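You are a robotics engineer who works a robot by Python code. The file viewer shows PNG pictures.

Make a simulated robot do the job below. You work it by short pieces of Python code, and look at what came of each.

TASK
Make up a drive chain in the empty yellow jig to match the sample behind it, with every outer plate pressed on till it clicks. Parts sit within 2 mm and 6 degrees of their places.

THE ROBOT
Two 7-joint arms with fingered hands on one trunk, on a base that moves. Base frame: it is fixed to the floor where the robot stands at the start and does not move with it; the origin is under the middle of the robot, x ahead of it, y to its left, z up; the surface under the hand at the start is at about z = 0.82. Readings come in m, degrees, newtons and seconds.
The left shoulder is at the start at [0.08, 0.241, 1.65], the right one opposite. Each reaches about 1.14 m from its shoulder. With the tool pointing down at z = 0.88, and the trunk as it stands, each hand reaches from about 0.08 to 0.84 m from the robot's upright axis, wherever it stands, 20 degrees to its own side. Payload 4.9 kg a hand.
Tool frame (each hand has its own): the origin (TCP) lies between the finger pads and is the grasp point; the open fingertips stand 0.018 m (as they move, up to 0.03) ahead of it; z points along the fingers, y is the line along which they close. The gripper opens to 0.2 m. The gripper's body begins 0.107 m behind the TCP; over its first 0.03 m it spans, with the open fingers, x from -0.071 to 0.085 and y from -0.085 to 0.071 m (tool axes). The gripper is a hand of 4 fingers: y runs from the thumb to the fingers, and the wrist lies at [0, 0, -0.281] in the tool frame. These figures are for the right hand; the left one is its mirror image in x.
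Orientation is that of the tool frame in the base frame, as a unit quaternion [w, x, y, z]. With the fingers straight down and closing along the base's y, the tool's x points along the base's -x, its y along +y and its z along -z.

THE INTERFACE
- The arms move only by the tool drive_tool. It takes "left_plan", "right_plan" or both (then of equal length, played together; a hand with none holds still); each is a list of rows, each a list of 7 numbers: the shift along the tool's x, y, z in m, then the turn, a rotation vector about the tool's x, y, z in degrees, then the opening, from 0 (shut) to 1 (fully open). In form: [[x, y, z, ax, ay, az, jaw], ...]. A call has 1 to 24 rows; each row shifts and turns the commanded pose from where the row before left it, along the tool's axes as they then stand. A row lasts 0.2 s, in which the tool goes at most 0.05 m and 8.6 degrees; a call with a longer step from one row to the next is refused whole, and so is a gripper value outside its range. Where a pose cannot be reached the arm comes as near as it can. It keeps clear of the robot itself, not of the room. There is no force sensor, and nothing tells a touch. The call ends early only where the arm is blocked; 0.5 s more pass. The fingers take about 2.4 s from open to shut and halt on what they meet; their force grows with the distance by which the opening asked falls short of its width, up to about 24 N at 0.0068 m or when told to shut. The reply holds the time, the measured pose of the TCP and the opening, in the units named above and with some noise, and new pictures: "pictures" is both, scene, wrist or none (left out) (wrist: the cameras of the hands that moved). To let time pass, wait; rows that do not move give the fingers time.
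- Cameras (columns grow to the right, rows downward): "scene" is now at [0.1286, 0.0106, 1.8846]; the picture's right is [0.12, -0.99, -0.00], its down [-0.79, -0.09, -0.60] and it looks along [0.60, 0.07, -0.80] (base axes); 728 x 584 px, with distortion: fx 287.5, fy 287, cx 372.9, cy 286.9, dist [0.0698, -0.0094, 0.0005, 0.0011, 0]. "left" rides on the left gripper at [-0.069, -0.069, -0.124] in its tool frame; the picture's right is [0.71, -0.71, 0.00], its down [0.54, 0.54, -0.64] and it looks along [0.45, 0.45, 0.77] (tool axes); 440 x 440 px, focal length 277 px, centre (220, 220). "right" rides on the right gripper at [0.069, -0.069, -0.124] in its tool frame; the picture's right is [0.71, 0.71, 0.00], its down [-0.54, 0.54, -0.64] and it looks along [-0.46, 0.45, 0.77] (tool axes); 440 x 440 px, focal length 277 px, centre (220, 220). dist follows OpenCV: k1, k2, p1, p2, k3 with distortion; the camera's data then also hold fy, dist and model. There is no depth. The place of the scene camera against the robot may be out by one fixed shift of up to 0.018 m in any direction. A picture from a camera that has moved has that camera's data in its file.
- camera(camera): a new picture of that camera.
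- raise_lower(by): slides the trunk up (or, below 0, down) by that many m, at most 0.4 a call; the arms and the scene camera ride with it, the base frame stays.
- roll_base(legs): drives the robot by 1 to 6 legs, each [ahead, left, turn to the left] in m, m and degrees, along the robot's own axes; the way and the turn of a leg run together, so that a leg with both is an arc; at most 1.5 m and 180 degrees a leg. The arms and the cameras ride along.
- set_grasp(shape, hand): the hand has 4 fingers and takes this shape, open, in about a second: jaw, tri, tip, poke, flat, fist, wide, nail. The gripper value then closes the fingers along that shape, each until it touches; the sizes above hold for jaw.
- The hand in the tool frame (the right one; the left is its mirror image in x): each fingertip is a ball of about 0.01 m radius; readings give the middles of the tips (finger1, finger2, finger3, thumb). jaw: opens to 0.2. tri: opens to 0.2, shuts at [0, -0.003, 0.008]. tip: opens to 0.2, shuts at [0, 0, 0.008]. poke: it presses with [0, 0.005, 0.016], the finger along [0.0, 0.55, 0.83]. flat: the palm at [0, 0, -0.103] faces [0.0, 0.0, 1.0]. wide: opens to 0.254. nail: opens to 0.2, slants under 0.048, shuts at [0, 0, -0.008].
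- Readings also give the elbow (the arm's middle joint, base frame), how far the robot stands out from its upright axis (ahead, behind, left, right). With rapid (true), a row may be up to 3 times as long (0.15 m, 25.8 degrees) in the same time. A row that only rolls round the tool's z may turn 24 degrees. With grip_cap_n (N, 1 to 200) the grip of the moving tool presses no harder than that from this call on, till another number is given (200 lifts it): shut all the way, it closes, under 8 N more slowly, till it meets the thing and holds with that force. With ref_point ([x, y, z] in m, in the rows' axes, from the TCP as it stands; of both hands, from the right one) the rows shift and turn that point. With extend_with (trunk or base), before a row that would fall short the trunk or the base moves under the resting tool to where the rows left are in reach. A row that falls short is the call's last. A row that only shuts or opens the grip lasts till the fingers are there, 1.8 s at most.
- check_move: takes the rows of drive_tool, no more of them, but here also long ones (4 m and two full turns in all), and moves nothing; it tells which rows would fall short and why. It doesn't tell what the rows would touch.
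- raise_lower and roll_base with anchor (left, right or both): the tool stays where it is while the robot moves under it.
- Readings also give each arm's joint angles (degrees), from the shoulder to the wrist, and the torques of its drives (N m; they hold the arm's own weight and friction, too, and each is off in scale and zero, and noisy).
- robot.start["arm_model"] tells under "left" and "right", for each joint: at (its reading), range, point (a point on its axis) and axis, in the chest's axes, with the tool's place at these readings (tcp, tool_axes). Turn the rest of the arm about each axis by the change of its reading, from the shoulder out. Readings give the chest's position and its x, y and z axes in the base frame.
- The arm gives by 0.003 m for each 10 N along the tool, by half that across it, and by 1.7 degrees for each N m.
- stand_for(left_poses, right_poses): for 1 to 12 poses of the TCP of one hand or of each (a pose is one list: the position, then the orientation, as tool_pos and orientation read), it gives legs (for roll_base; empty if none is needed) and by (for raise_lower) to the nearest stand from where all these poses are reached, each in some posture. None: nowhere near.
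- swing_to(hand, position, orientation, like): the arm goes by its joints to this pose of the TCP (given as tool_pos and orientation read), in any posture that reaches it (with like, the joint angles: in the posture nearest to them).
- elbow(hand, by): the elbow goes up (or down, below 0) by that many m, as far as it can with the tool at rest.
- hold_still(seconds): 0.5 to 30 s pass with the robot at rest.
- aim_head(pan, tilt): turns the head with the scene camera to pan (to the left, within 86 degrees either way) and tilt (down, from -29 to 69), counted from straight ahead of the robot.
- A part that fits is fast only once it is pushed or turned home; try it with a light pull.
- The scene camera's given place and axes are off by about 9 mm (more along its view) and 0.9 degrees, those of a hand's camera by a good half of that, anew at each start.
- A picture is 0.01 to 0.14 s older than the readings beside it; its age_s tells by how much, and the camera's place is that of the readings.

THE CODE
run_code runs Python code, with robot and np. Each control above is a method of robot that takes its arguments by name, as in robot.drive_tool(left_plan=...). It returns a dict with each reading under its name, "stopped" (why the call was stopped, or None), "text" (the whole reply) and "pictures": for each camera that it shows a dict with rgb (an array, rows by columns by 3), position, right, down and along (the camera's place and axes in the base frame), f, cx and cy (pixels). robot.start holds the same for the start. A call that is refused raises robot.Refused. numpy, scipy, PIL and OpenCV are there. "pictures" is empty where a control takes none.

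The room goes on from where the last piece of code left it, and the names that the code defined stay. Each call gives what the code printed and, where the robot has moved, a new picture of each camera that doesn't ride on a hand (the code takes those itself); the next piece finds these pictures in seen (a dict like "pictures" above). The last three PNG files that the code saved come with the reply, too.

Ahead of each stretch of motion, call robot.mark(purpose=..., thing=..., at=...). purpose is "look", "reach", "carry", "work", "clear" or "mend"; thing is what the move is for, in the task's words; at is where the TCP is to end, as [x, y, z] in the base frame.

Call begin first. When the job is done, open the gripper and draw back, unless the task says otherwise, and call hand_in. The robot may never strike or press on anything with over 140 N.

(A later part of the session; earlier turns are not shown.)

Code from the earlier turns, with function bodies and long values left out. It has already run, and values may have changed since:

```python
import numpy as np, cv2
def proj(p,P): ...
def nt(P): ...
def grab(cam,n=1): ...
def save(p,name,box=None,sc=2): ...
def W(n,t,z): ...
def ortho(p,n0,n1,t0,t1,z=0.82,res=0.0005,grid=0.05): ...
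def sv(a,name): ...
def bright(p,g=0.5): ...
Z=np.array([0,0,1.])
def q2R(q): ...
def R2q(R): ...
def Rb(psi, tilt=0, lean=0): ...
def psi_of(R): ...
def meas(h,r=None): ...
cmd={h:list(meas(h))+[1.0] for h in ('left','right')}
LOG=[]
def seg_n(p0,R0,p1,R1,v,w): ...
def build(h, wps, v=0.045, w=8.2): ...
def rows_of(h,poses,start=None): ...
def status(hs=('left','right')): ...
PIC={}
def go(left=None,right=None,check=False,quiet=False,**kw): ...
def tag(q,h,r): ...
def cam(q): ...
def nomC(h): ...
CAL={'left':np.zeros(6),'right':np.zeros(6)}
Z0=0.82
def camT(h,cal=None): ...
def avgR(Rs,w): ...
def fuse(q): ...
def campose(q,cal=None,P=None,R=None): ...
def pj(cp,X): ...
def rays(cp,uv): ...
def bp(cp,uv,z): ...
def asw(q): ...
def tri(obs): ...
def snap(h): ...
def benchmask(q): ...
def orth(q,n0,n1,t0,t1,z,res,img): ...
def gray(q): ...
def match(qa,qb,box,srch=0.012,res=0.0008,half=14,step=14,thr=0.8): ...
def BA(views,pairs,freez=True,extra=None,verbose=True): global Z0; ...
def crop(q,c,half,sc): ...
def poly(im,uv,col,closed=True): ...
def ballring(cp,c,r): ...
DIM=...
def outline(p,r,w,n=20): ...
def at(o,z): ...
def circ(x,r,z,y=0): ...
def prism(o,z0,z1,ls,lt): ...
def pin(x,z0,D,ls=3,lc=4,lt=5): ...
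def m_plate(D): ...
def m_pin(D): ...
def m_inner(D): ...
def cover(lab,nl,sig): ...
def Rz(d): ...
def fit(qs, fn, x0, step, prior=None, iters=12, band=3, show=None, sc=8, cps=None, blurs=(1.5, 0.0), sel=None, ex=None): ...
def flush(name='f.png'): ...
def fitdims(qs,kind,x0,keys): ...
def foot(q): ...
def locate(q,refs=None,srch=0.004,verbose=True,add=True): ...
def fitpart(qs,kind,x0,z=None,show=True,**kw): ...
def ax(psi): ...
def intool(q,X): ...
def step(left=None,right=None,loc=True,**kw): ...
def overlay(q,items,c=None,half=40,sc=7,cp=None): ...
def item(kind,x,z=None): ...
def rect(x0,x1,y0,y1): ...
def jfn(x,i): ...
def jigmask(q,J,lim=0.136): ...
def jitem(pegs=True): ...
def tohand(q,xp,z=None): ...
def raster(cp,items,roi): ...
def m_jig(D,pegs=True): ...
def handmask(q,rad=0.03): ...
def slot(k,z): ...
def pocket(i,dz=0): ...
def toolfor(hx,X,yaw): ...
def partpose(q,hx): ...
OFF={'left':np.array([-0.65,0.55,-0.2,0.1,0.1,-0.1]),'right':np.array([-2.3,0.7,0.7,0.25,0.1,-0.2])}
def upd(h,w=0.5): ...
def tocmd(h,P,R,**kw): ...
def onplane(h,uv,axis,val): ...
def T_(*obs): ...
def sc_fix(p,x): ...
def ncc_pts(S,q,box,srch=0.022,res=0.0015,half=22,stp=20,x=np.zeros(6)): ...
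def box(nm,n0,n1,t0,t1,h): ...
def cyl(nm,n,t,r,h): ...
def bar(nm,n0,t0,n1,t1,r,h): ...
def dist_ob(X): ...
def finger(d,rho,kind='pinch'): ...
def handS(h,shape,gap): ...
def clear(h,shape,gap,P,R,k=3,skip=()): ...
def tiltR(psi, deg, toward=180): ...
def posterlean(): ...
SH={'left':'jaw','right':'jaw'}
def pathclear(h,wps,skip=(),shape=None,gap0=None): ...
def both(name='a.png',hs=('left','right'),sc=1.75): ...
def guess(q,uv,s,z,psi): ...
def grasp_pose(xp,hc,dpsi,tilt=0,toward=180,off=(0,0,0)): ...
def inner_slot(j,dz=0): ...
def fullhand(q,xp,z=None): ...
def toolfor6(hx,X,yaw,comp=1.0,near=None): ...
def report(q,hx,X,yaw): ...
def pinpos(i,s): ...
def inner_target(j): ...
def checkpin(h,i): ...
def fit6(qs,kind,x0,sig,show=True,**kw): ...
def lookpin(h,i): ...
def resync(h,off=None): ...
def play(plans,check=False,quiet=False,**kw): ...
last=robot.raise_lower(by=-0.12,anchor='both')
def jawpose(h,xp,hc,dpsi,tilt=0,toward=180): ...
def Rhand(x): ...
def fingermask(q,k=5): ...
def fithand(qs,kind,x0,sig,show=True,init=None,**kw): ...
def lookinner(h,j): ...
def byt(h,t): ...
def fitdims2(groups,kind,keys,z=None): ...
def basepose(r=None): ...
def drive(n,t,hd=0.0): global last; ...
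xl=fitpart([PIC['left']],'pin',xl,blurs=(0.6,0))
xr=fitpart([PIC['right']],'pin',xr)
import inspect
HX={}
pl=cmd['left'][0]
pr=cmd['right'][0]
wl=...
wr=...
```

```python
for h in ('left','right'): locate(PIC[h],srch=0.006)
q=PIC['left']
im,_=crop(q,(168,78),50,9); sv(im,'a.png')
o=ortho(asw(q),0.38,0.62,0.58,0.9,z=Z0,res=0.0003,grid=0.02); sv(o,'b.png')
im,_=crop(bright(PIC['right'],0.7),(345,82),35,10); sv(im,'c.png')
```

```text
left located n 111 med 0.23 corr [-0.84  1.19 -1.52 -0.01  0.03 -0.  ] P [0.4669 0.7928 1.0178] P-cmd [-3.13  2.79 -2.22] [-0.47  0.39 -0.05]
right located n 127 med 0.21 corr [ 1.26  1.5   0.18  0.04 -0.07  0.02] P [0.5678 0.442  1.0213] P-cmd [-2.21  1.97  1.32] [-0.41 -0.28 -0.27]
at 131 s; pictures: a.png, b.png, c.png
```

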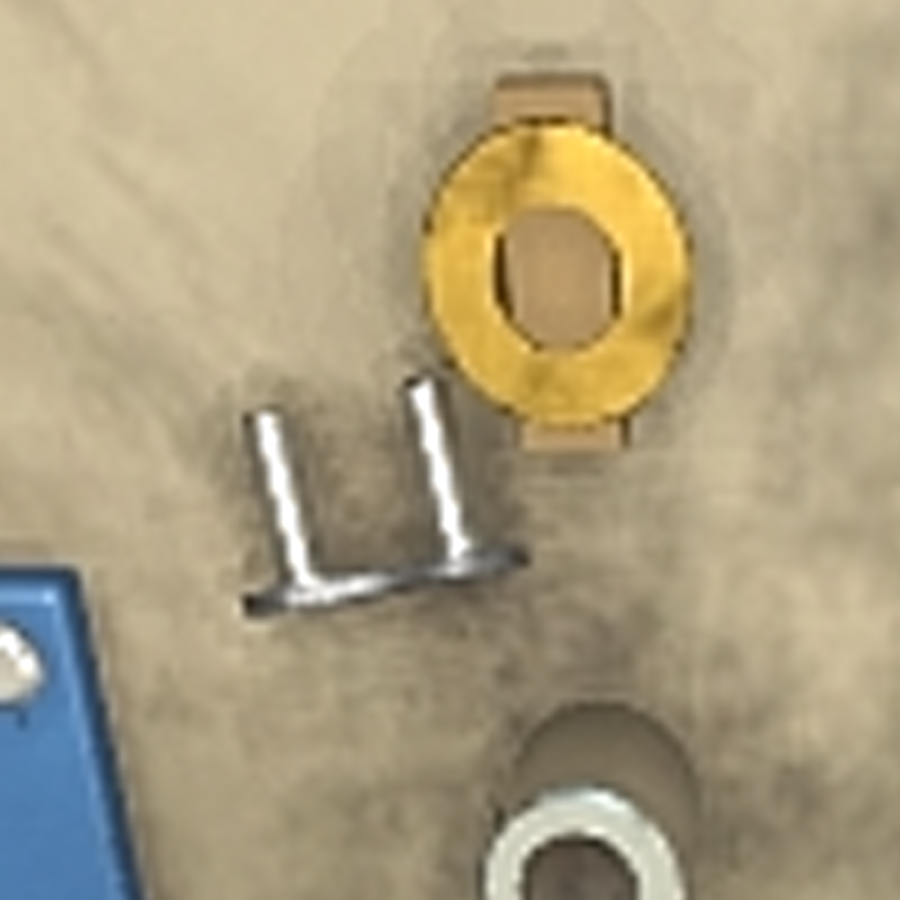

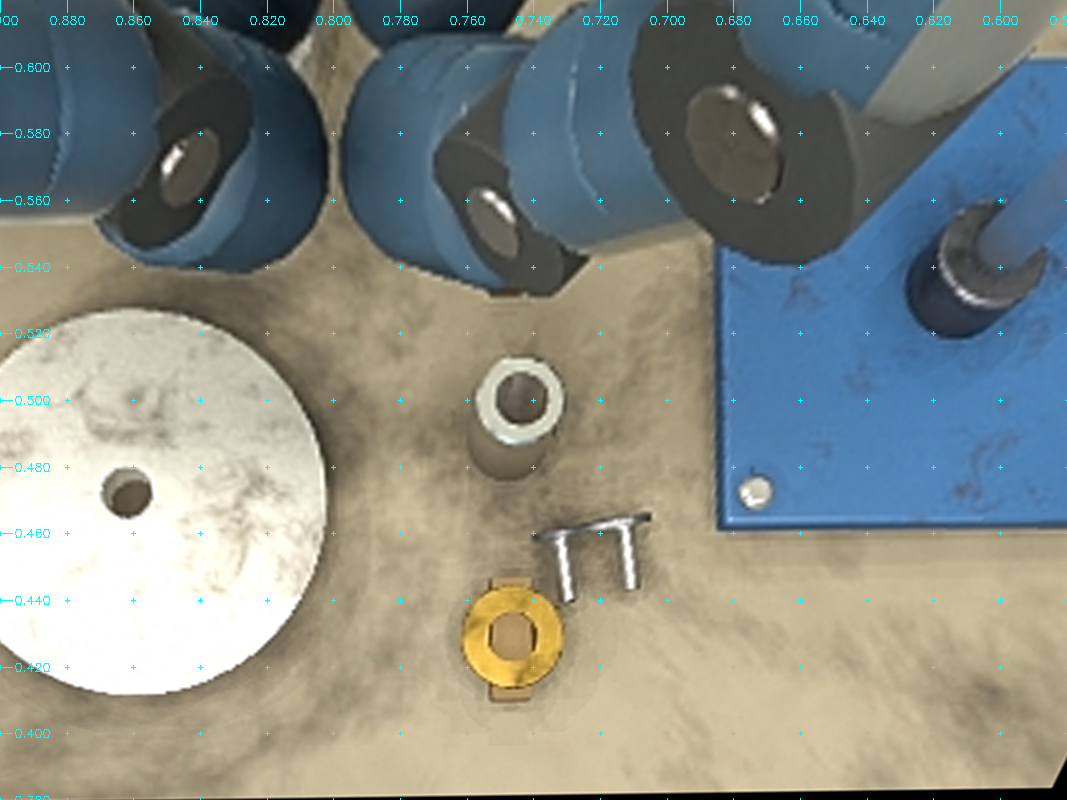

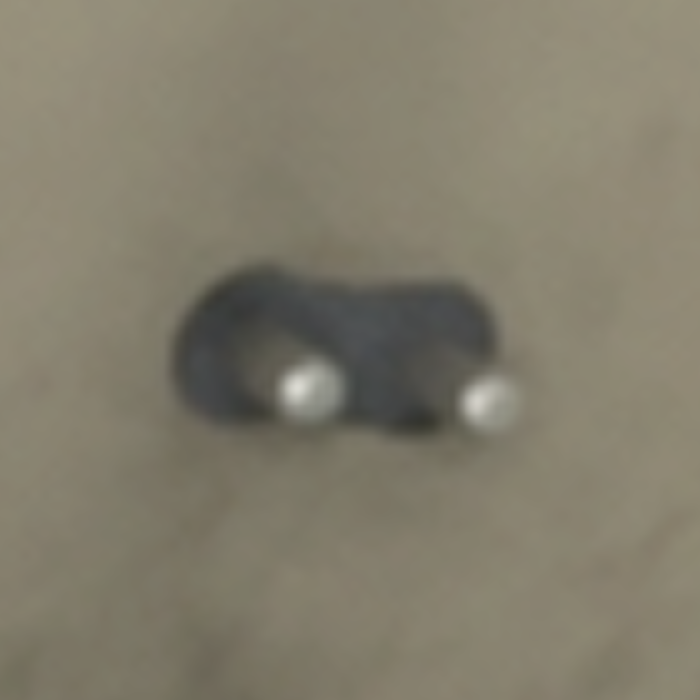

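```python
np.set_printoptions(linewidth=200)
for q in LOG:
    if 'time' in q:
        tp=q['tips']; print(q['id'],q['h'][0],q['time'],(q['cp']).round(3),'psi %.0f'%psi_of(q['cR']),'rho',(np.linalg.norm(tp[:,:2],axis=1)*1e3).round(1),'z',(tp[:,2]*1e3).round(1))
```

```text
0 r 17.8 [0.505 1.785 0.95 ] psi 78 rho [144.7  23.8 145.2  23.3] z [-12.4  -8.3 -12.8  -7.8]
1 l 17.8 [0.495 2.1   0.93 ] psi 145 rho [146.3  23.4 146.1  23.9] z [-13.4  -7.2 -12.7  -8. ]
2 r 22.3 [0.499 1.77  0.895] psi 52 rho [144.7  25.6 145.2  36.5] z [-12.4   9.1 -12.8   8.1]
3 l 22.3 [0.477 2.097 0.885] psi 146 rho [146.3  27.4 146.1  39.1] z [-13.4   9.2 -12.7   7.8]
6 r 24.2 [0.503 1.774 0.843] psi 53 rho [137.2  16.8 137.   19. ] z [-5.6  8.2 -6.6  8.4]
7 l 24.2 [0.48  2.101 0.843] psi 145 rho [145.   17.3 146.1  18.3] z [-12.5   7.6 -12.7   8. ]
10 r 25.5 [0.503 1.774 0.843] psi 53 rho [132.9  11.1 133.2   9.8] z [-2.   8.3 -1.5  7.5]
11 l 27.0 [0.509 2.026 0.878] psi 150 rho [146.   24.9 146.1  25.1] z [-14.3   7.5 -12.7   8.2]
12 l 28.3 [0.51  2.026 0.845] psi 150 rho [146.   24.9 146.1  25.1] z [-14.3   7.5 -12.7   8.2]
13 r 29.4 [0.523 1.774 0.888] psi 53 rho [116.7  11.1 116.9   9.8] z [6.  8.3 5.6 7.5]
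14 l 30.9 [0.51  2.026 0.845] psi 150 rho [139.2  10.4 142.    8.9] z [ -7.2   8.1 -10.4   8.1]
15 l 33.5 [0.579 2.084 0.88 ] psi 106 rho [123.4  10.4 115.9   8.9] z [4.6 8.1 5.8 8.1]
16 l 34.8 [0.577 2.082 0.858] psi 115 rho [130.2  11.7 128.8   8.9] z [-0.7  7.9  0.1  8.1]
17 l 35.9 [0.578 2.084 0.853] psi 115 rho [130.1  11.7 129.    8.9] z [-1.4  7.9 -0.9  8.1]
18 l 36.8 [0.578 2.083 0.853] psi 115 rho [116.2  11.3 117.5   8.9] z [5.4 7.9 5.6 8.1]
19 l 38.9 [0.578 2.083 0.893] psi 115 rho [145.8  20.6 145.8  20.6] z [-12.6   7.6 -12.7   7.8]
20 r 41.9 [0.583 1.913 0.858] psi 76 rho [116.1  10.5 115.4   9.8] z [6.8 7.5 8.1 7.5]
21 l 41.9 [0.6  2.27 0.95] psi 115 rho [145.8  25.9 145.8  26.1] z [-12.6   7.8 -12.7   7.5]
22 r 43.0 [0.582 1.913 0.851] psi 76 rho [116.1  10.9 115.4   9.8] z [6.8 8.2 8.1 7.5]
23 r 45.1 [0.582 1.913 0.891] psi 76 rho [143.8  19.9 146.4  18.8] z [-11.9   8.4 -13.2   8.1]
24 r 46.2 [0.66  1.85  0.965] psi 95 rho [142.8  39.3 146.4  39.4] z [-10.7   8.5 -13.2   8. ]
25 r 54.6 [0.887 1.779 0.884] psi 111 rho [25.4 24.6 25.8 24.8] z [8.4 8.5 8.7 7.6]
26 l 54.6 [0.816 2.195 0.89 ] psi 117 rho [31.7 29.8 30.6 31.4] z [9.2 7.9 8.3 8.8]
27 r 56.2 [0.903 1.778 0.843] psi 110 rho [25.4 24.6 25.8 24.8] z [8.4 8.5 8.7 7.6]
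28 l 56.2 [0.815 2.195 0.838] psi 115 rho [31.7 29.8 30.6 30.3] z [9.2 7.9 8.3 8.5]
29 r 57.7 [0.903 1.778 0.843] psi 110 rho [13.4 13.4 13.5 14.6] z [6.8 6.5 6.6 7.4]
30 l 57.7 [0.814 2.195 0.837] psi 115 rho [23.  21.1 20.1 20.2] z [7.2 8.5 7.8 7.2]
31 r 61.2 [0.6   1.76  0.925] psi 46 rho [ 9.8 10.2 11.1 12.2] z [5.8 6.2 5.8 6.1]
32 l 61.2 [0.579 2.093 0.887] psi 136 rho [20.8 20.1 18.7 18.7] z [7.5 7.6 7.1 8. ]
33 l 62.3 [0.58  2.091 0.871] psi 137 rho [20.8 20.1 18.7 19.4] z [7.5 7.6 7.1 7.2]
34 l 63.8 [0.58  2.092 0.858] psi 137 rho [20.8 20.1 18.7 19.4] z [7.5 7.6 7.1 7.2]
35 l 64.8 [0.58  2.092 0.849] psi 137 rho [20.3 20.5 18.7 19.4] z [7.2 6.1 7.1 7.2]
36 l 66.9 [0.58  2.092 0.889] psi 137 rho [28.5 29.4 29.8 29.3] z [7.8 9.4 7.6 8. ]
37 r 70.2 [0.583 2.031 0.883] psi 47 rho [10.3 11.5 11.1 10.7] z [4.4 6.  5.8 5.6]
38 l 70.2 [0.64 2.31 0.95] psi 130 rho [28.5 29.4 29.8 29.3] z [7.8 9.4 7.6 8. ]
39 r 71.4 [0.583 2.029 0.858] psi 47 rho [10.3 11.5 11.1 10.7] z [4.4 6.  5.8 5.6]
40 r 72.2 [0.583 2.029 0.853] psi 47 rho [10.3 10.8 11.1 10.7] z [4.4 6.1 5.8 5.6]
41 r 72.7 [0.583 2.029 0.852] psi 47 rho [10.3 10.8 11.1 10.7] z [4.4 6.1 5.8 5.6]
42 r 74.9 [0.583 2.029 0.892] psi 47 rho [27.1 25.5 25.9 26.4] z [7.6 8.1 7.8 8.1]
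43 r 76.8 [0.582 2.036 0.848] psi 46 rho [24.1 20.7 21.7 23.4] z [8.1 6.3 6.4 6.4]
44 r 77.9 [0.581 2.036 0.848] psi 46 rho [24.1 21.9 21.7 23.4] z [8.1 6.6 6.4 6.4]
45 r 81.8 [0.581 2.036 0.851] psi 46 rho [17.6 17.4 17.1 16.7] z [8.7 6.9 7.2 6.3]
46 r 82.7 [0.581 2.036 0.851] psi 46 rho [25.9 25.9 26.2 27.1] z [8.  8.7 7.7 7.8]
47 r 87.0 [0.52 1.75 1.02] psi 90 rho [27.3 25.9 26.9 27.1] z [7.8 8.7 8.4 7.8]
48 l 87.0 [0.872 2.055 0.885] psi 125 rho [79.2 79.1 79.3 78.8] z [8.4 8.7 8.5 8.2]
51 l 93.8 [0.881 2.029 0.841] psi 133 rho [79.2 79.1 79.3 78.8] z [8.4 8.7 8.5 8.2]
52 l 100.5 [0.862 2.049 0.841] psi 133 rho [32.1 31.6 31.1 32.4] z [7.1 6.2 7.  7.5]
53 l 103.6 [0.866 2.037 0.841] psi 103 rho [19.7 19.3 19.4 21.5] z [8.6 7.6 7.  7.2]
54 l 107.4 [0.58  2.054 0.883] psi 136 rho [19.5 19.8 19.6 21.6] z [8.1 8.5 6.8 7.5]
55 l 108.5 [0.581 2.053 0.873] psi 136 rho [19.5 19.8 19.6 21.6] z [8.1 8.5 6.8 7.5]
56 l 110.2 [0.582 2.052 0.862] psi 136 rho [20.  19.5 20.6 21.6] z [8.  7.7 8.7 7.5]
57 l 111.5 [0.581 2.05  0.855] psi 136 rho [20.2 20.2 20.6 20.9] z [6.9 7.8 8.7 6.9]
58 l 112.8 [0.581 2.05  0.855] psi 136 rho [28.8 28.3 28.5 27.3] z [8.5 7.9 7.9 8.3]
59 l 114.8 [0.5  2.17 1.02] psi 125 rho [26.  26.  25.6 27.2] z [7.6 7.8 8.5 8.7]
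62 r 125.3 [0.701 0.464 0.879] psi 135 rho [27.3 25.9 26.9 27.1] z [7.8 8.7 8.4 7.8]
63 l 125.3 [0.425 0.559 0.881] psi 125 rho [26.  26.  25.6 27.2] z [7.6 7.8 8.5 8.7]
64 r 126.6 [0.699 0.465 0.841] psi 132 rho [27.3 25.9 26.9 27.1] z [7.8 8.7 8.4 7.8]
65 l 126.6 [0.425 0.559 0.843] psi 122 rho [26.  26.  25.6 27.2] z [7.6 7.8 8.5 8.7]
68 r 127.6 [0.697 0.466 0.841] psi 132 rho [16.9 17.1 17.1 16.6] z [7.6 8.  8.3 7.9]
69 l 127.6 [0.425 0.559 0.843] psi 122 rho [16.6 16.3 17.  16.8] z [7.3 8.1 8.2 7.2]
70 r 131.2 [0.57 0.44 1.02] psi 46 rho [11.2 12.1 12.7 13.3] z [6.6 6.  5.4 6.2]
71 l 131.2 [0.47 0.79 1.02] psi 46 rho [15.4 15.4 15.3 15.1] z [8.4 8.4 8.1 7.7]
at 131 s; pictures: none, as the robot has not moved
```

```python
xr=fitpart([PIC['right']],'pin',[0.6967,0.4642,-2.9],blurs=(1.5,0.7,0))
def Rfall(psi_p,phi):
    # pins point toward bench direction psi_p; phi = elevation of the pins (90 upright)
    d=ax(psi_p)*np.cos(np.radians(phi))+Z*np.sin(np.radians(phi)); x=ax(psi_p-90); return np.stack([x,np.cross(d,x),d],1)
PHI0=-14.7
def fallen(x,phi=PHI0):
    R=Rfall(x[2],phi); h=DIM['r']*np.cos(np.radians(phi))+max(0,-DIM['th']*np.sin(np.radians(phi)))
    return (m_pin(DIM),np.array([x[0],x[1],Z0+h]),R)
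q=PIC['left']
xf,sd,rms=fit([q],lambda x,i:[fallen(x)],[0.4615,0.7235,190],[2e-4,2e-4,1],show=True,blurs=(1.0,0.5)); print(xf,sd,rms)
flush()
QF=q
robot.mark(purpose='mend',thing='fallen pin link',at=list(W(0.452,0.72,0.85)))
last=robot.set_grasp(shape='poke',hand='left'); SH['left']='poke'; cmd['left'][2]=1.0
print(last['text'])
snap('left'); save(PIC['left'],'a.png')
```

```text
pin [ 0.7062  0.464  -4.1836] sd [0.1  0.09 0.43] rms 5.7
[  0.4628   0.7244 191.8305] [0.0003 0.0004 1.4687] 14.675875034819349
time: 132.8
left_tool_pos: [0.864, 0.3141, 1.0191]
left_orientation: [0.001, 0.999, 0.053, -0.004]
left_finger_gap: 0.0001
left_shape: poke
left_fingertips: [[-0.0318, 0.0001, -0.0354], [-0.0003, 0.0329, -0.0362], [0.0321, -0.0006, -0.035], [-0.0003, 0.003, 0.0058]]
left_joint angles: [68.3, 93.7, -112.5, 143.3, 74.0, -73.4, 31.9]
left_joint torques: [1.0, 24.38, 10.74, 3.57, -0.21, -0.13, 0.01]
left_elbow: [0.9979, 0.6897, 1.4281]
right_tool_pos: [0.7173, -0.0203, 1.0215]
right_orientation: [0.005, 0.999, 0.051, -0.001]
right_finger_gap: 0.0132
right_shape: jaw
right_fingertips: [[0.0112, 0.0001, 0.0066], [-0.0007, 0.0121, 0.006], [-0.0127, 0.0007, 0.0054], [-0.0005, -0.0133, 0.0062]]
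right_joint angles: [41.2, 70.8, -94.8, 125.6, 71.1, -97.7, 128.8]
right_joint torques: [-1.24, 26.68, 16.35, 3.3, 0.41, 0.13, -0.11]
right_elbow: [0.395, -0.2777, 1.2668]
trunk travel left (down, up): [-0.432, 0.408]
robot x, y, heading: [0.3716, 0.3693, -39.3]
stands out: [0.584, 0.3, 0.722, 0.565]
chest position: [0.3788, 0.3676, 1.4154]
chest axes: [[0.7739, -0.6332, -0.0038], [0.6332, 0.7739, -0.0008], [0.0035, -0.0017, 1.0]]
head pan, tilt: [6.7, 52.9]
at 133 s; pictures: scene, f.png, a.png
```

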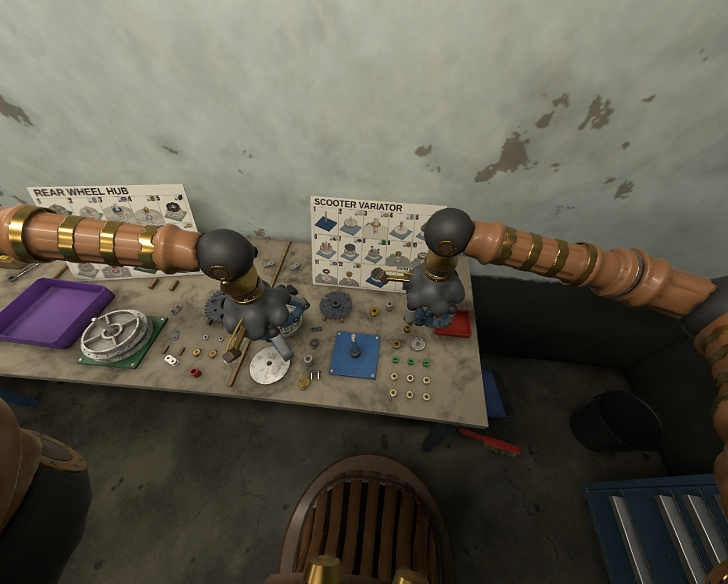

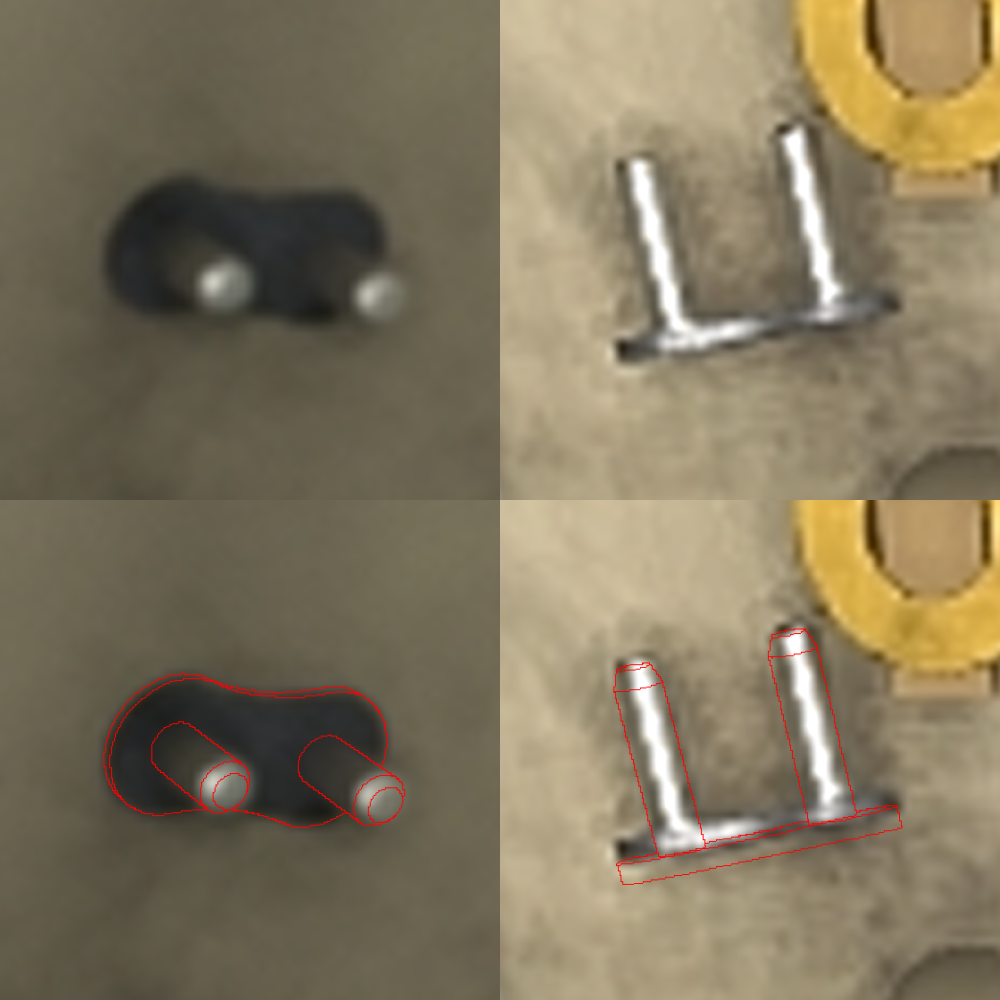

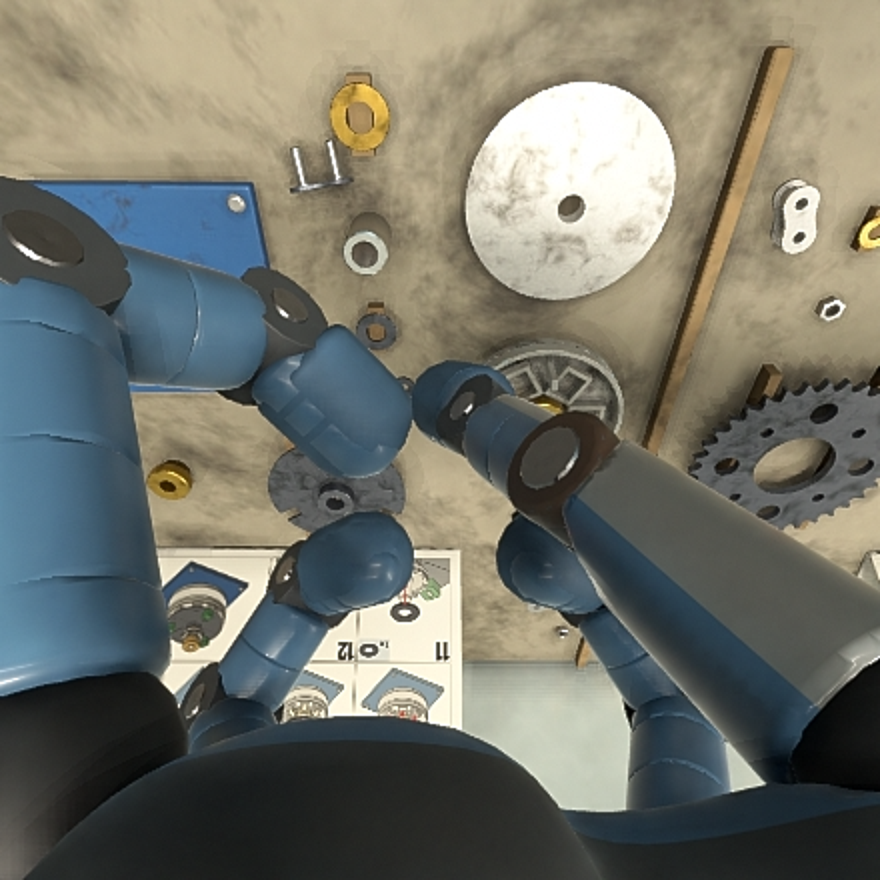

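```python
q=locate(PIC['left'],srch=0.006)
cp=camT('left')
im,f=crop(q,(190,200),70,7)
for tp in q['tips']:
    poly(im,f(pj(cp,ballring(cp,tp+np.array([0.0014,0.0014,0]),0.01))),(255,0,0))
sv(im,'a.png')
q0=LOG[0]; q1=LOG[1]
sv(np.hstack([crop(bright(q0,0.6),(220,200),90,4)[0],crop(bright(q1,0.7),(220,200),90,4)[0]]),'b.png')
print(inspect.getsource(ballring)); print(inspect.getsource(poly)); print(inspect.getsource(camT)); print(CAL if 'CAL' in globals() else None)
```

```text
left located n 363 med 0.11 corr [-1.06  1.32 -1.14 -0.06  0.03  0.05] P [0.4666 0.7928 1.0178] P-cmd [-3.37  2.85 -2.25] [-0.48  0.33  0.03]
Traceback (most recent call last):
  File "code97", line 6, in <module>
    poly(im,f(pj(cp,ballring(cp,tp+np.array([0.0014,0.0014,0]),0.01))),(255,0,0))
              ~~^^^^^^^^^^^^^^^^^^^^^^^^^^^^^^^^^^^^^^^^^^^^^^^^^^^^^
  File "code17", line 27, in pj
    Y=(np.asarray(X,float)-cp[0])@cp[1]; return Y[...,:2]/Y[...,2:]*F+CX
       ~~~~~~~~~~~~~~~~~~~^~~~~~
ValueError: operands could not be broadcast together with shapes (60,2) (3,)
at 133 s; pictures: none, as the robot has not moved
```

```python
im,f=crop(q,(190,200),70,7)
for tp in q['tips']:
    poly(im,f(ballring(cp,tp+np.array([0.0014,0.0014,0]),0.01)),(255,0,0))
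sv(im,'a.png')
q0=LOG[0]; q1=LOG[1]
sv(np.hstack([crop(bright(q0,0.6),(220,200),90,4)[0],crop(bright(q1,0.7),(220,200),90,4)[0]]),'b.png')
print(CAL if 'CAL' in globals() else None)
```

```text
{'left': array([-0.0013,  0.0048, -0.0001, -0.002 ,  0.0043, -0.0051]), 'right': array([ 0.0012, -0.002 , -0.    , -0.0043,  0.0114, -0.0049])}
at 133 s; pictures: a.png, b.png
```

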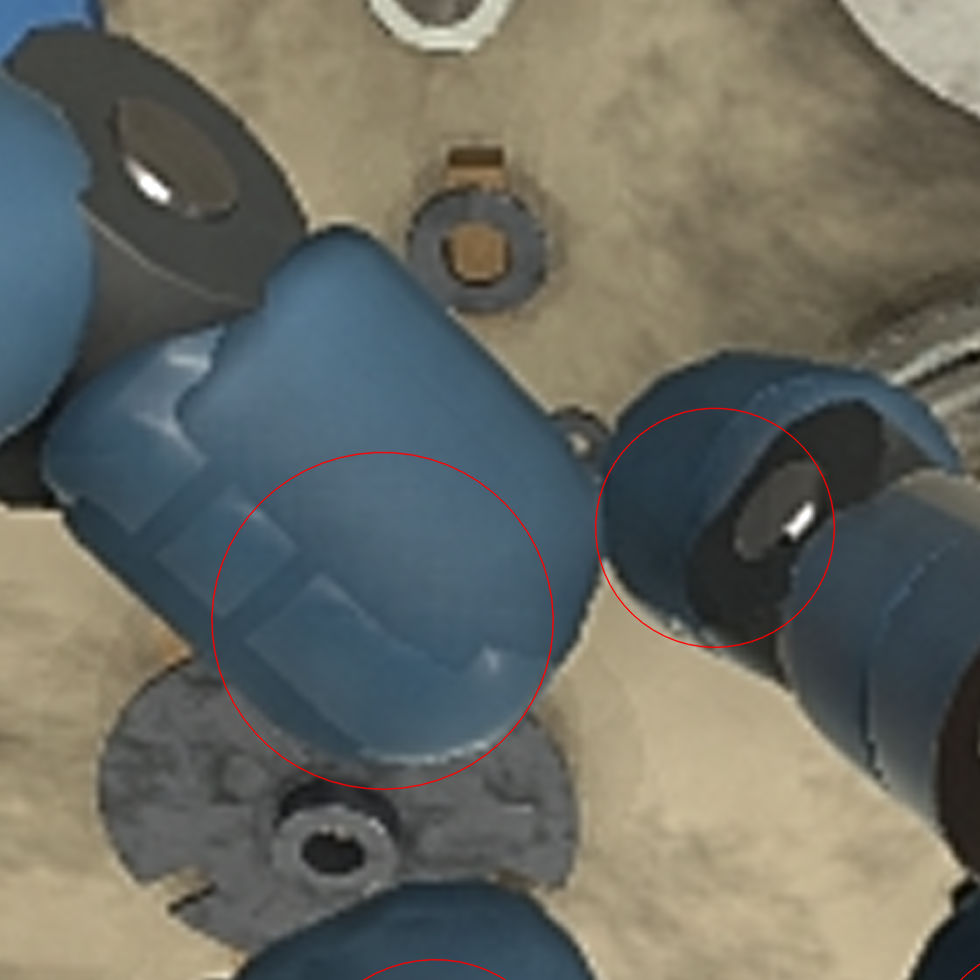

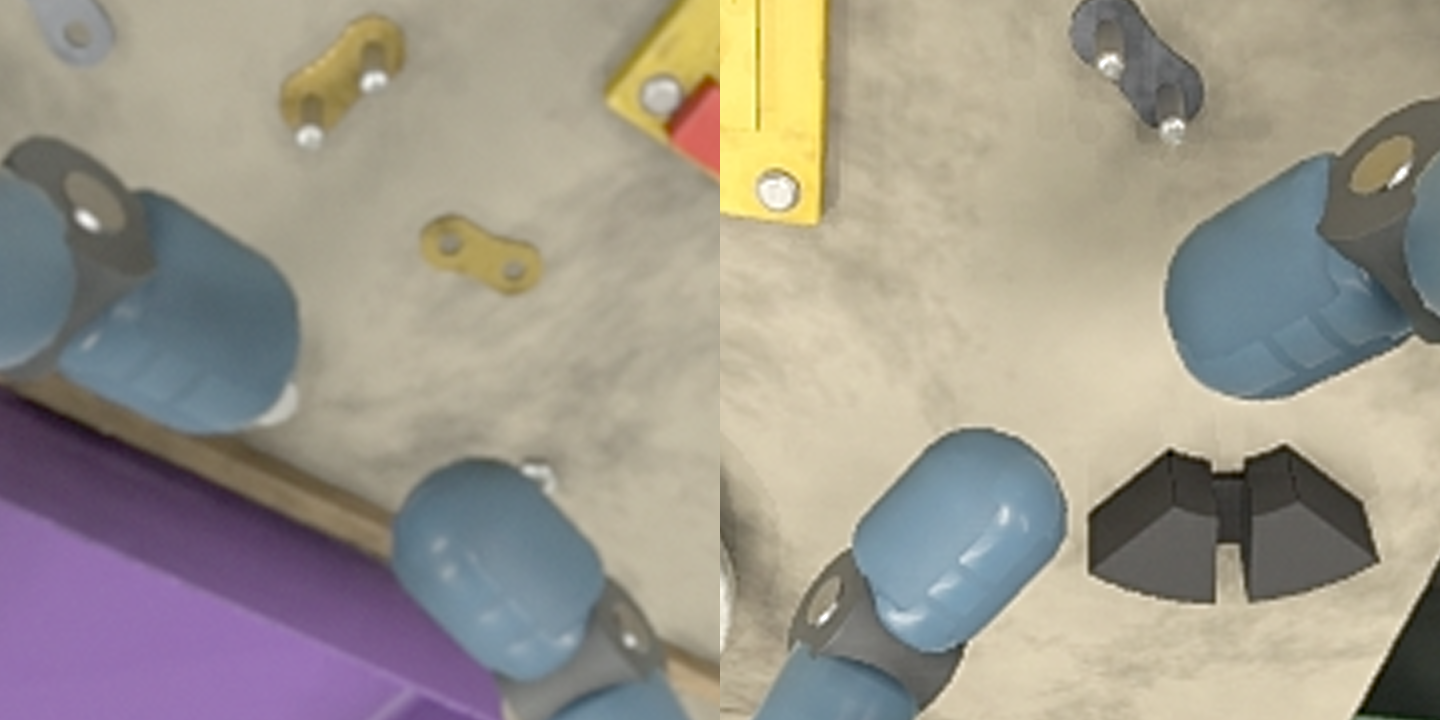

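```python
_handS0=handS
def handS(h,shape,gap):
    if shape!='poke': return _handS0(h,shape,gap)
    S=[]
    def ch(J,d):
        J=np.array(J); P=np.vstack([np.linspace(a,b,4,endpoint=False) for a,b in zip(J[:-1],J[1:])]); return np.c_[P[:,:1]*np.array(d),P[:,1],np.r_[.0125,.0125,np.full(10,.014)]]
    S.append(ch([(-.003,.006),(.014,-.02),(.038,-.052),(.04,-.122)],(0,-1)))
    for d in ((1,0),(-1,0),(0,1)): S.append(ch([(.032,-.036),(.06,-.037),(.089,-.066),(.04,-.122)],d))
    S.append(_handS0(h,'jaw',0.02)[48:]); return np.vstack(S)
cyl('sl1',0.4875,0.7485,0.0115,0.032); cyl('gw3',0.4272,0.7483,0.0155,0.011); cyl('shaft',0.53,0.62,0.008,0.14)
TH=np.array([0.0011,0.0044,0.0058])   # thumb tip centre in my left tool frame (poke)
def pokepose(c,hc,psi,tilt=0,toward=180):
    R=tiltR(psi,tilt,toward); return np.r_[c[:2],Z0+hc]-R@TH,R
xf=np.array([0.4618,0.7240,191.])
nest=np.r_[xf[:2],0]+ax(xf[2])*0.0135
for s in np.linspace(0,1,6):
    c=nest[:2]*(1-s)+s*np.array([0.418,0.675]); P,R=pokepose(c,0.016,101+78*s); print(round(s,1),clear('left','poke',0,P,R))
OFF['left'][:3]=[-2,1.5,-1.2]
P,R=pokepose(nest,0.045,101); wl=[tocmd('left',P+[0,0.01,0.06],R),tocmd('left',P,R,v=0.03)]
pathclear('left',wl)
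def onepin(h,xp,s,hc,dpsi):
    c=np.r_[xp[:2],0]+ax(xp[2])*s*DIM['p']/2; return jawpose(h,[c[0],c[1],xp[2]],hc,dpsi)
P,R=onepin('right',xr,1,0.0175,135); print(clear('right','jaw',0.034,P,R))
wr=[tocmd('right',P+[-0.02,0,0.09],R,g=0.17),tocmd('right',P+[0,0,0.03],R,v=0.03)]
pathclear('right',wr); print(len(build('left',wl)),len(build('right',wr)))
r=go(wl,wr,check=True)
```

```text
0.0 [(7.3, 'gw3'), (13.7, 'sl1'), (22.8, 'bbase'), ('low', 3.3)]
0.2 [(12.9, 'gw3'), (12.9, 'sl1'), (17.6, 'bbase'), ('low', 3.3)]
0.4 [(12.8, 'sl1'), (15.9, 'bbase'), (16.7, 'shaft'), ('low', 3.3)]
0.6 [(11.9, 'shaft'), (17.5, 'sl1'), (18.3, 'bbase'), ('low', 3.3)]
0.8 [(18.1, 'shaft'), (23.6, 'bbase'), (31.1, 'sl1'), ('low', 3.3)]
1.0 [(22.6, 'shaft'), (29.2, 'bbase'), (33.9, 'gw3'), ('low', 3.3)]
left path clearance (26.4, 'gw3', 'row', 9, 'of', 10) low 32.3
[(18.2, 'sl2'), (31.0, 'poster2'), (37.4, 'rtray'), ('low', 6.0)]
right path clearance (28.4, 'sl2', 'row', 13, 'of', 14) low 35.7
10 14
every row is in reach
left fingertips at the last pose, as now bent (base frame): [[0.785, 0.245, 0.905], [0.829, 0.257, 0.906], [0.816, 0.301, 0.905], [0.803, 0.272, 0.864]]
right fingertips at the last pose, as now bent (base frame): [[0.846, -0.087, 0.868], [0.858, -0.097, 0.869], [0.846, -0.11, 0.869], [0.833, -0.098, 0.868]]
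at 133 s; pictures: scene
```

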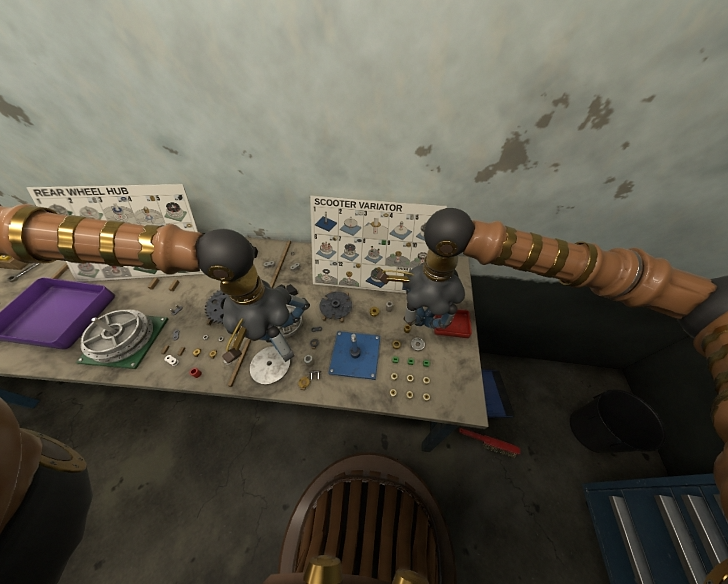

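```python
robot.mark(purpose='mend',thing='dropped pin links',at=list(W(nest[0],nest[1],0.869)))
step(wl,wr)
upd('left',1); upd('right',1)
xr=fitpart([PIC['right']],'pin',xr,blurs=(1.5,0.7,0))
q=PIC['left']
xf2,sd,rms=fit([q],lambda x,i:[fallen(x)],xf,[2e-4,2e-4,1],show=True,blurs=(1.0,0.5)); print(xf2,sd,rms)
flush(); both()
```

```text
t 136.8 chest z 1.4125
left p [0.445  0.7191 0.8694] err mm [-1.4  1.1 -1.1] psi 100.9 rot err [-0.3   0.25  0.16] gap 0.0001 q [63.0, 70.0, -125.7, 135.4, 50.2, -81.5, 92.7]
    tips [[-0.0336, 0.0001, -0.0374], [0.0004, 0.0345, -0.0387], [0.0351, 0.0007, -0.0384], [0.0004, -0.0002, 0.008]]
right p [0.717  0.4609 0.8749] err mm [-0.4 -3.   3.2] psi 130.8 rot err [-0.27 -0.44 -0.22] gap 0.0346 q [29.8, 72.8, -105.3, 92.6, 71.3, -75.9, 26.8]
    tips [[0.0263, 0.0003, 0.0083], [0.0008, 0.0265, 0.008], [-0.0268, -0.0004, 0.0079], [-0.0005, -0.0271, 0.0069]]
left located n 68 med 0.35 corr [-0.63 -0.22 -0.49 -0.    0.03  0.03] P [0.4452 0.7188 0.869 ] P-cmd [-1.24  0.84 -1.46] [-0.33  0.3   0.13]
right located n 108 med 0.26 corr [ 0.62  0.79 -0.45 -0.01 -0.02 -0.05] P [0.7171 0.4617 0.8743] P-cmd [-0.29 -2.24  2.55] [-0.25 -0.48 -0.34]
pin [ 0.7064  0.4637 -3.2938] sd [0.06 0.04 0.24] rms 6.2
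[  0.4617   0.7245 185.4274] [0.0002 0.0002 0.9517] 12.239882051836165
at 137 s; pictures: scene, f.png, a.png
```

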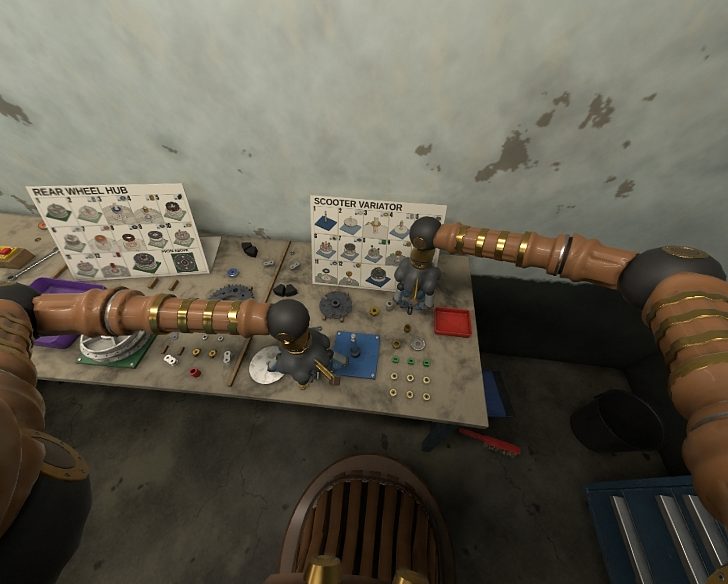

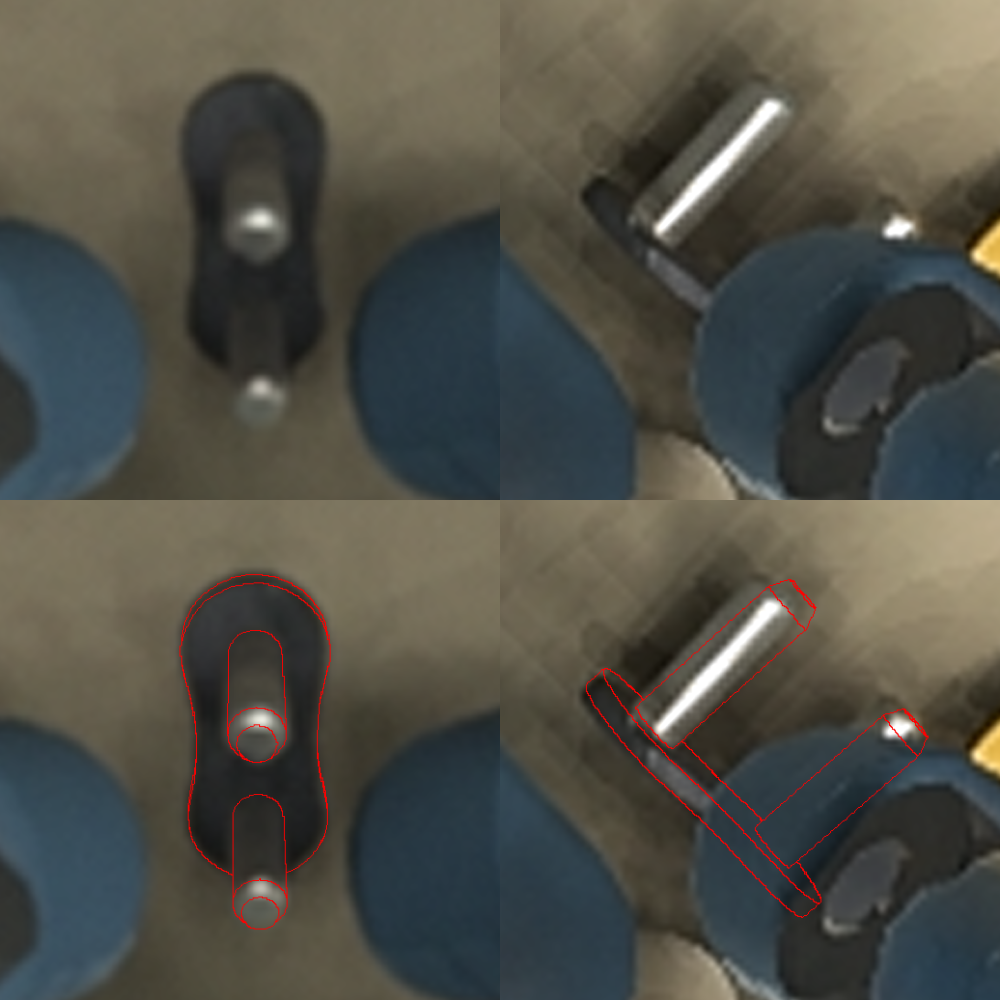

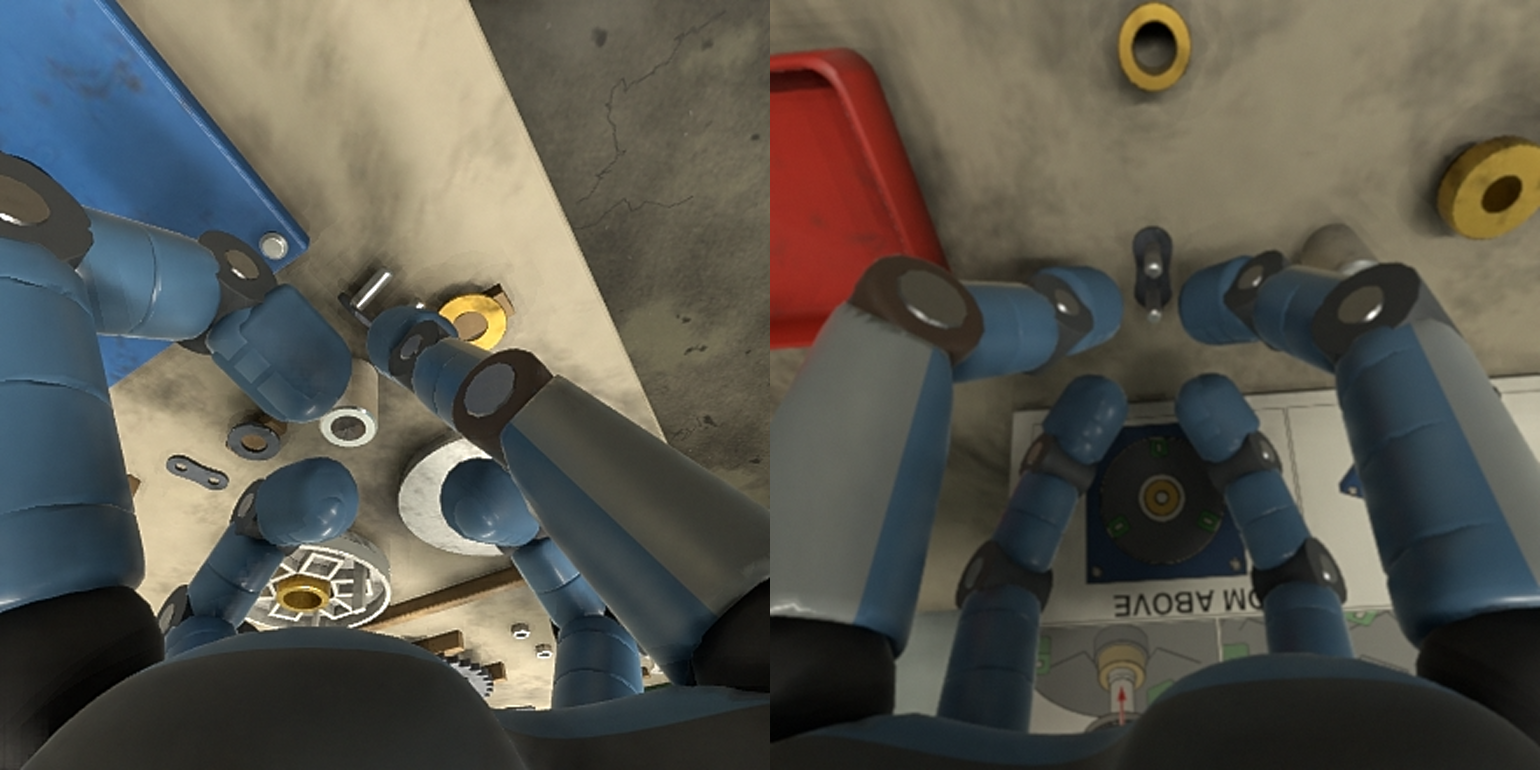

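```python
TH=np.array([0.0014,0.0014,0.008])
xf=np.array([0.4617,0.7243,191.]); nest=np.r_[xf[:2],0]+ax(xf[2])*0.0135
P,R=pokepose(nest,0.0165,101); wl=[tocmd('left',P+[0,0,0.008],R,v=0.015),tocmd('left',P,R,n=3)]
P,R=onepin('right',xr,1,0.0175,135); wr=[tocmd('right',P+[0,0,0.012],R,v=0.015),tocmd('right',P,R,n=3)]
step(wl,wr)
print(intool(PIC['right'],np.r_[xr[:2],Z0+0.0175]+ax(xr[2])*DIM['p']/2)*1e3)
q=PIC['left']; print('thumb',q['P']+q['R']@TH-[0,0,Z0],last['left_joint torques'])
sv(np.hstack([overlay(q,[fallen(xf)],half=50,sc=7),crop(bright(PIC['right'],0.7),(220,195),50,7)[0]]),'a.png')
```

```text
t 138.2 chest z 1.4139
left p [0.4476 0.7204 0.8438] err mm [-1.   1.2 -0.6] psi 100.8 rot err [-0.22  0.26 -0.03] gap 0.0001 q [62.9, 68.4, -128.0, 132.4, 47.7, -79.9, 91.7]
    tips [[-0.0336, 0.0001, -0.0374], [0.0004, 0.0345, -0.0387], [0.0351, 0.0007, -0.0384], [0.0004, -0.0002, 0.008]]
right p [0.7143 0.463  0.8438] err mm [-1.6 -2.5  2.4] psi 131.7 rot err [-0.25 -0.48 -0.37] gap 0.0346 q [28.8, 70.9, -107.1, 89.8, 70.0, -73.6, 25.4]
    tips [[0.0263, 0.0003, 0.0083], [0.0008, 0.0265, 0.008], [-0.0268, -0.0004, 0.0079], [-0.0005, -0.0271, 0.0069]]
left located n 74 med 0.46 corr [-0.41 -0.3  -0.45 -0.01  0.03  0.09] P [0.4477 0.7202 0.8432] P-cmd [-0.86  0.94 -1.28] [-0.3   0.27  0.06]
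right located n 122 med 0.32 corr [ 1.37 -0.02 -0.29  0.01  0.01 -0.13] P [0.7155 0.4642 0.8431] P-cmd [-0.4  -1.34  1.66] [-0.18 -0.44 -0.57]
[-1.0604 -0.305   7.1012]
thumb [0.4488 0.7218 0.0167] [0.91, 21.5, 10.09, 9.81, -0.29, -0.19, -0.06]
at 138 s; pictures: scene, a.png
```

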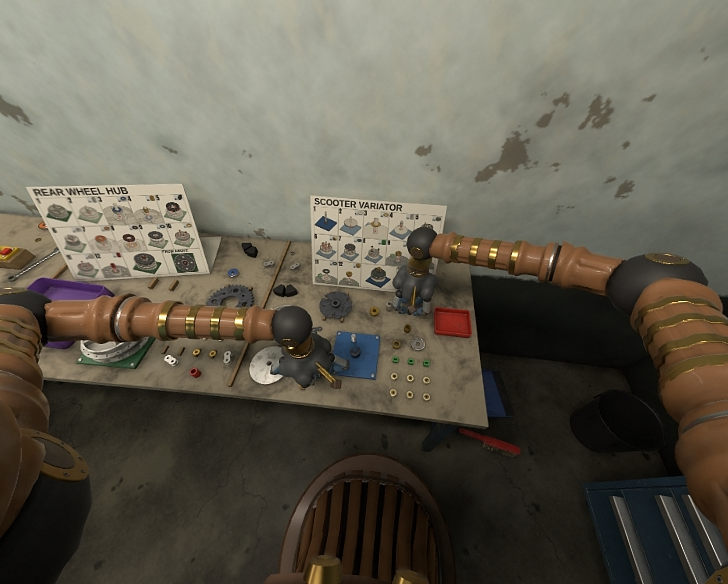

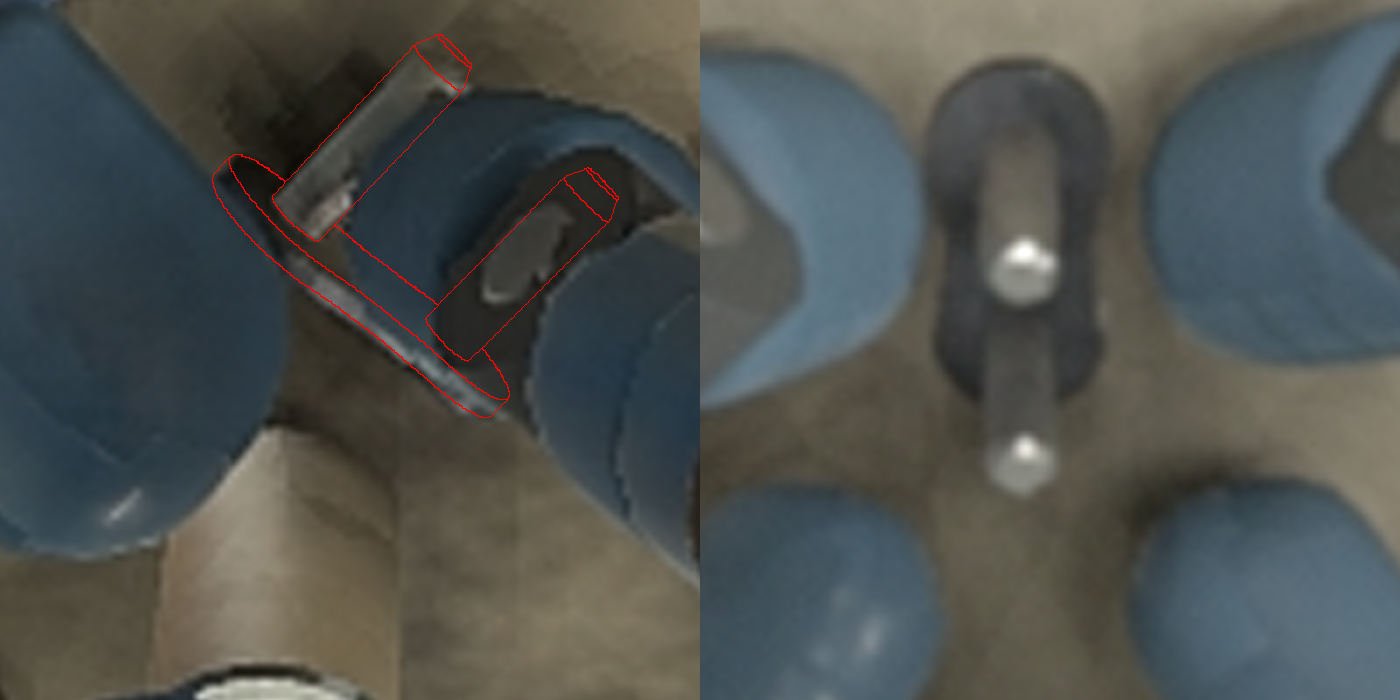

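```python
step([dict(p=cmd['left'][0]+[0,0,-0.002],n=2),dict(n=1)],[dict(g=0.0,n=3)],grip_cap_n=6)
q=PIC['left']; print('thumb',q['P']+q['R']@TH-[0,0,Z0],last['left_joint torques'])
sv(np.hstack([overlay(q,[fallen(xf)],half=50,sc=7),crop(bright(PIC['right'],0.7),(220,195),50,7)[0]]),'a.png')
```

```text
t 139.3 chest z 1.4139
left p [0.4474 0.72   0.8424] err mm [-1.2  0.7 -0. ] psi 100.9 rot err [-0.22  0.26  0.02] gap 0.0001 q [62.9, 68.3, -128.2, 132.2, 47.6, -79.8, 91.7]
    tips [[-0.0336, 0.0001, -0.0374], [0.0004, 0.0345, -0.0387], [0.0351, 0.0007, -0.0384], [0.0004, -0.0002, 0.008]]
right p [0.7145 0.4625 0.8441] err mm [-1.4 -3.   2.7] psi 131.7 rot err [-0.25 -0.48 -0.37] gap 0.0069 q [28.8, 70.9, -107.1, 89.9, 70.0, -73.7, 25.4]
    tips [[0.014, 0.0, 0.009], [-0.0005, 0.014, 0.0088], [-0.0153, 0.0002, 0.0088], [0.0001, -0.0135, 0.0081]]
left located n 99 med 0.38 corr [-0.15  0.35 -1.11 -0.03  0.04  0.01] P [0.448  0.7202 0.8413] P-cmd [-0.62  0.97 -1.12] [-0.3   0.27  0.05]
right located n 120 med 0.27 corr [ 1.36 -0.02 -0.27  0.01 -0.01 -0.15] P [0.7156 0.4636 0.8434] P-cmd [-0.28 -1.89  1.94] [-0.18 -0.47 -0.6 ]
thumb [0.4491 0.7219 0.0148] [0.75, 20.83, 10.42, 8.81, -0.12, -0.24, -0.11]
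at 139 s; pictures: scene, a.png
```

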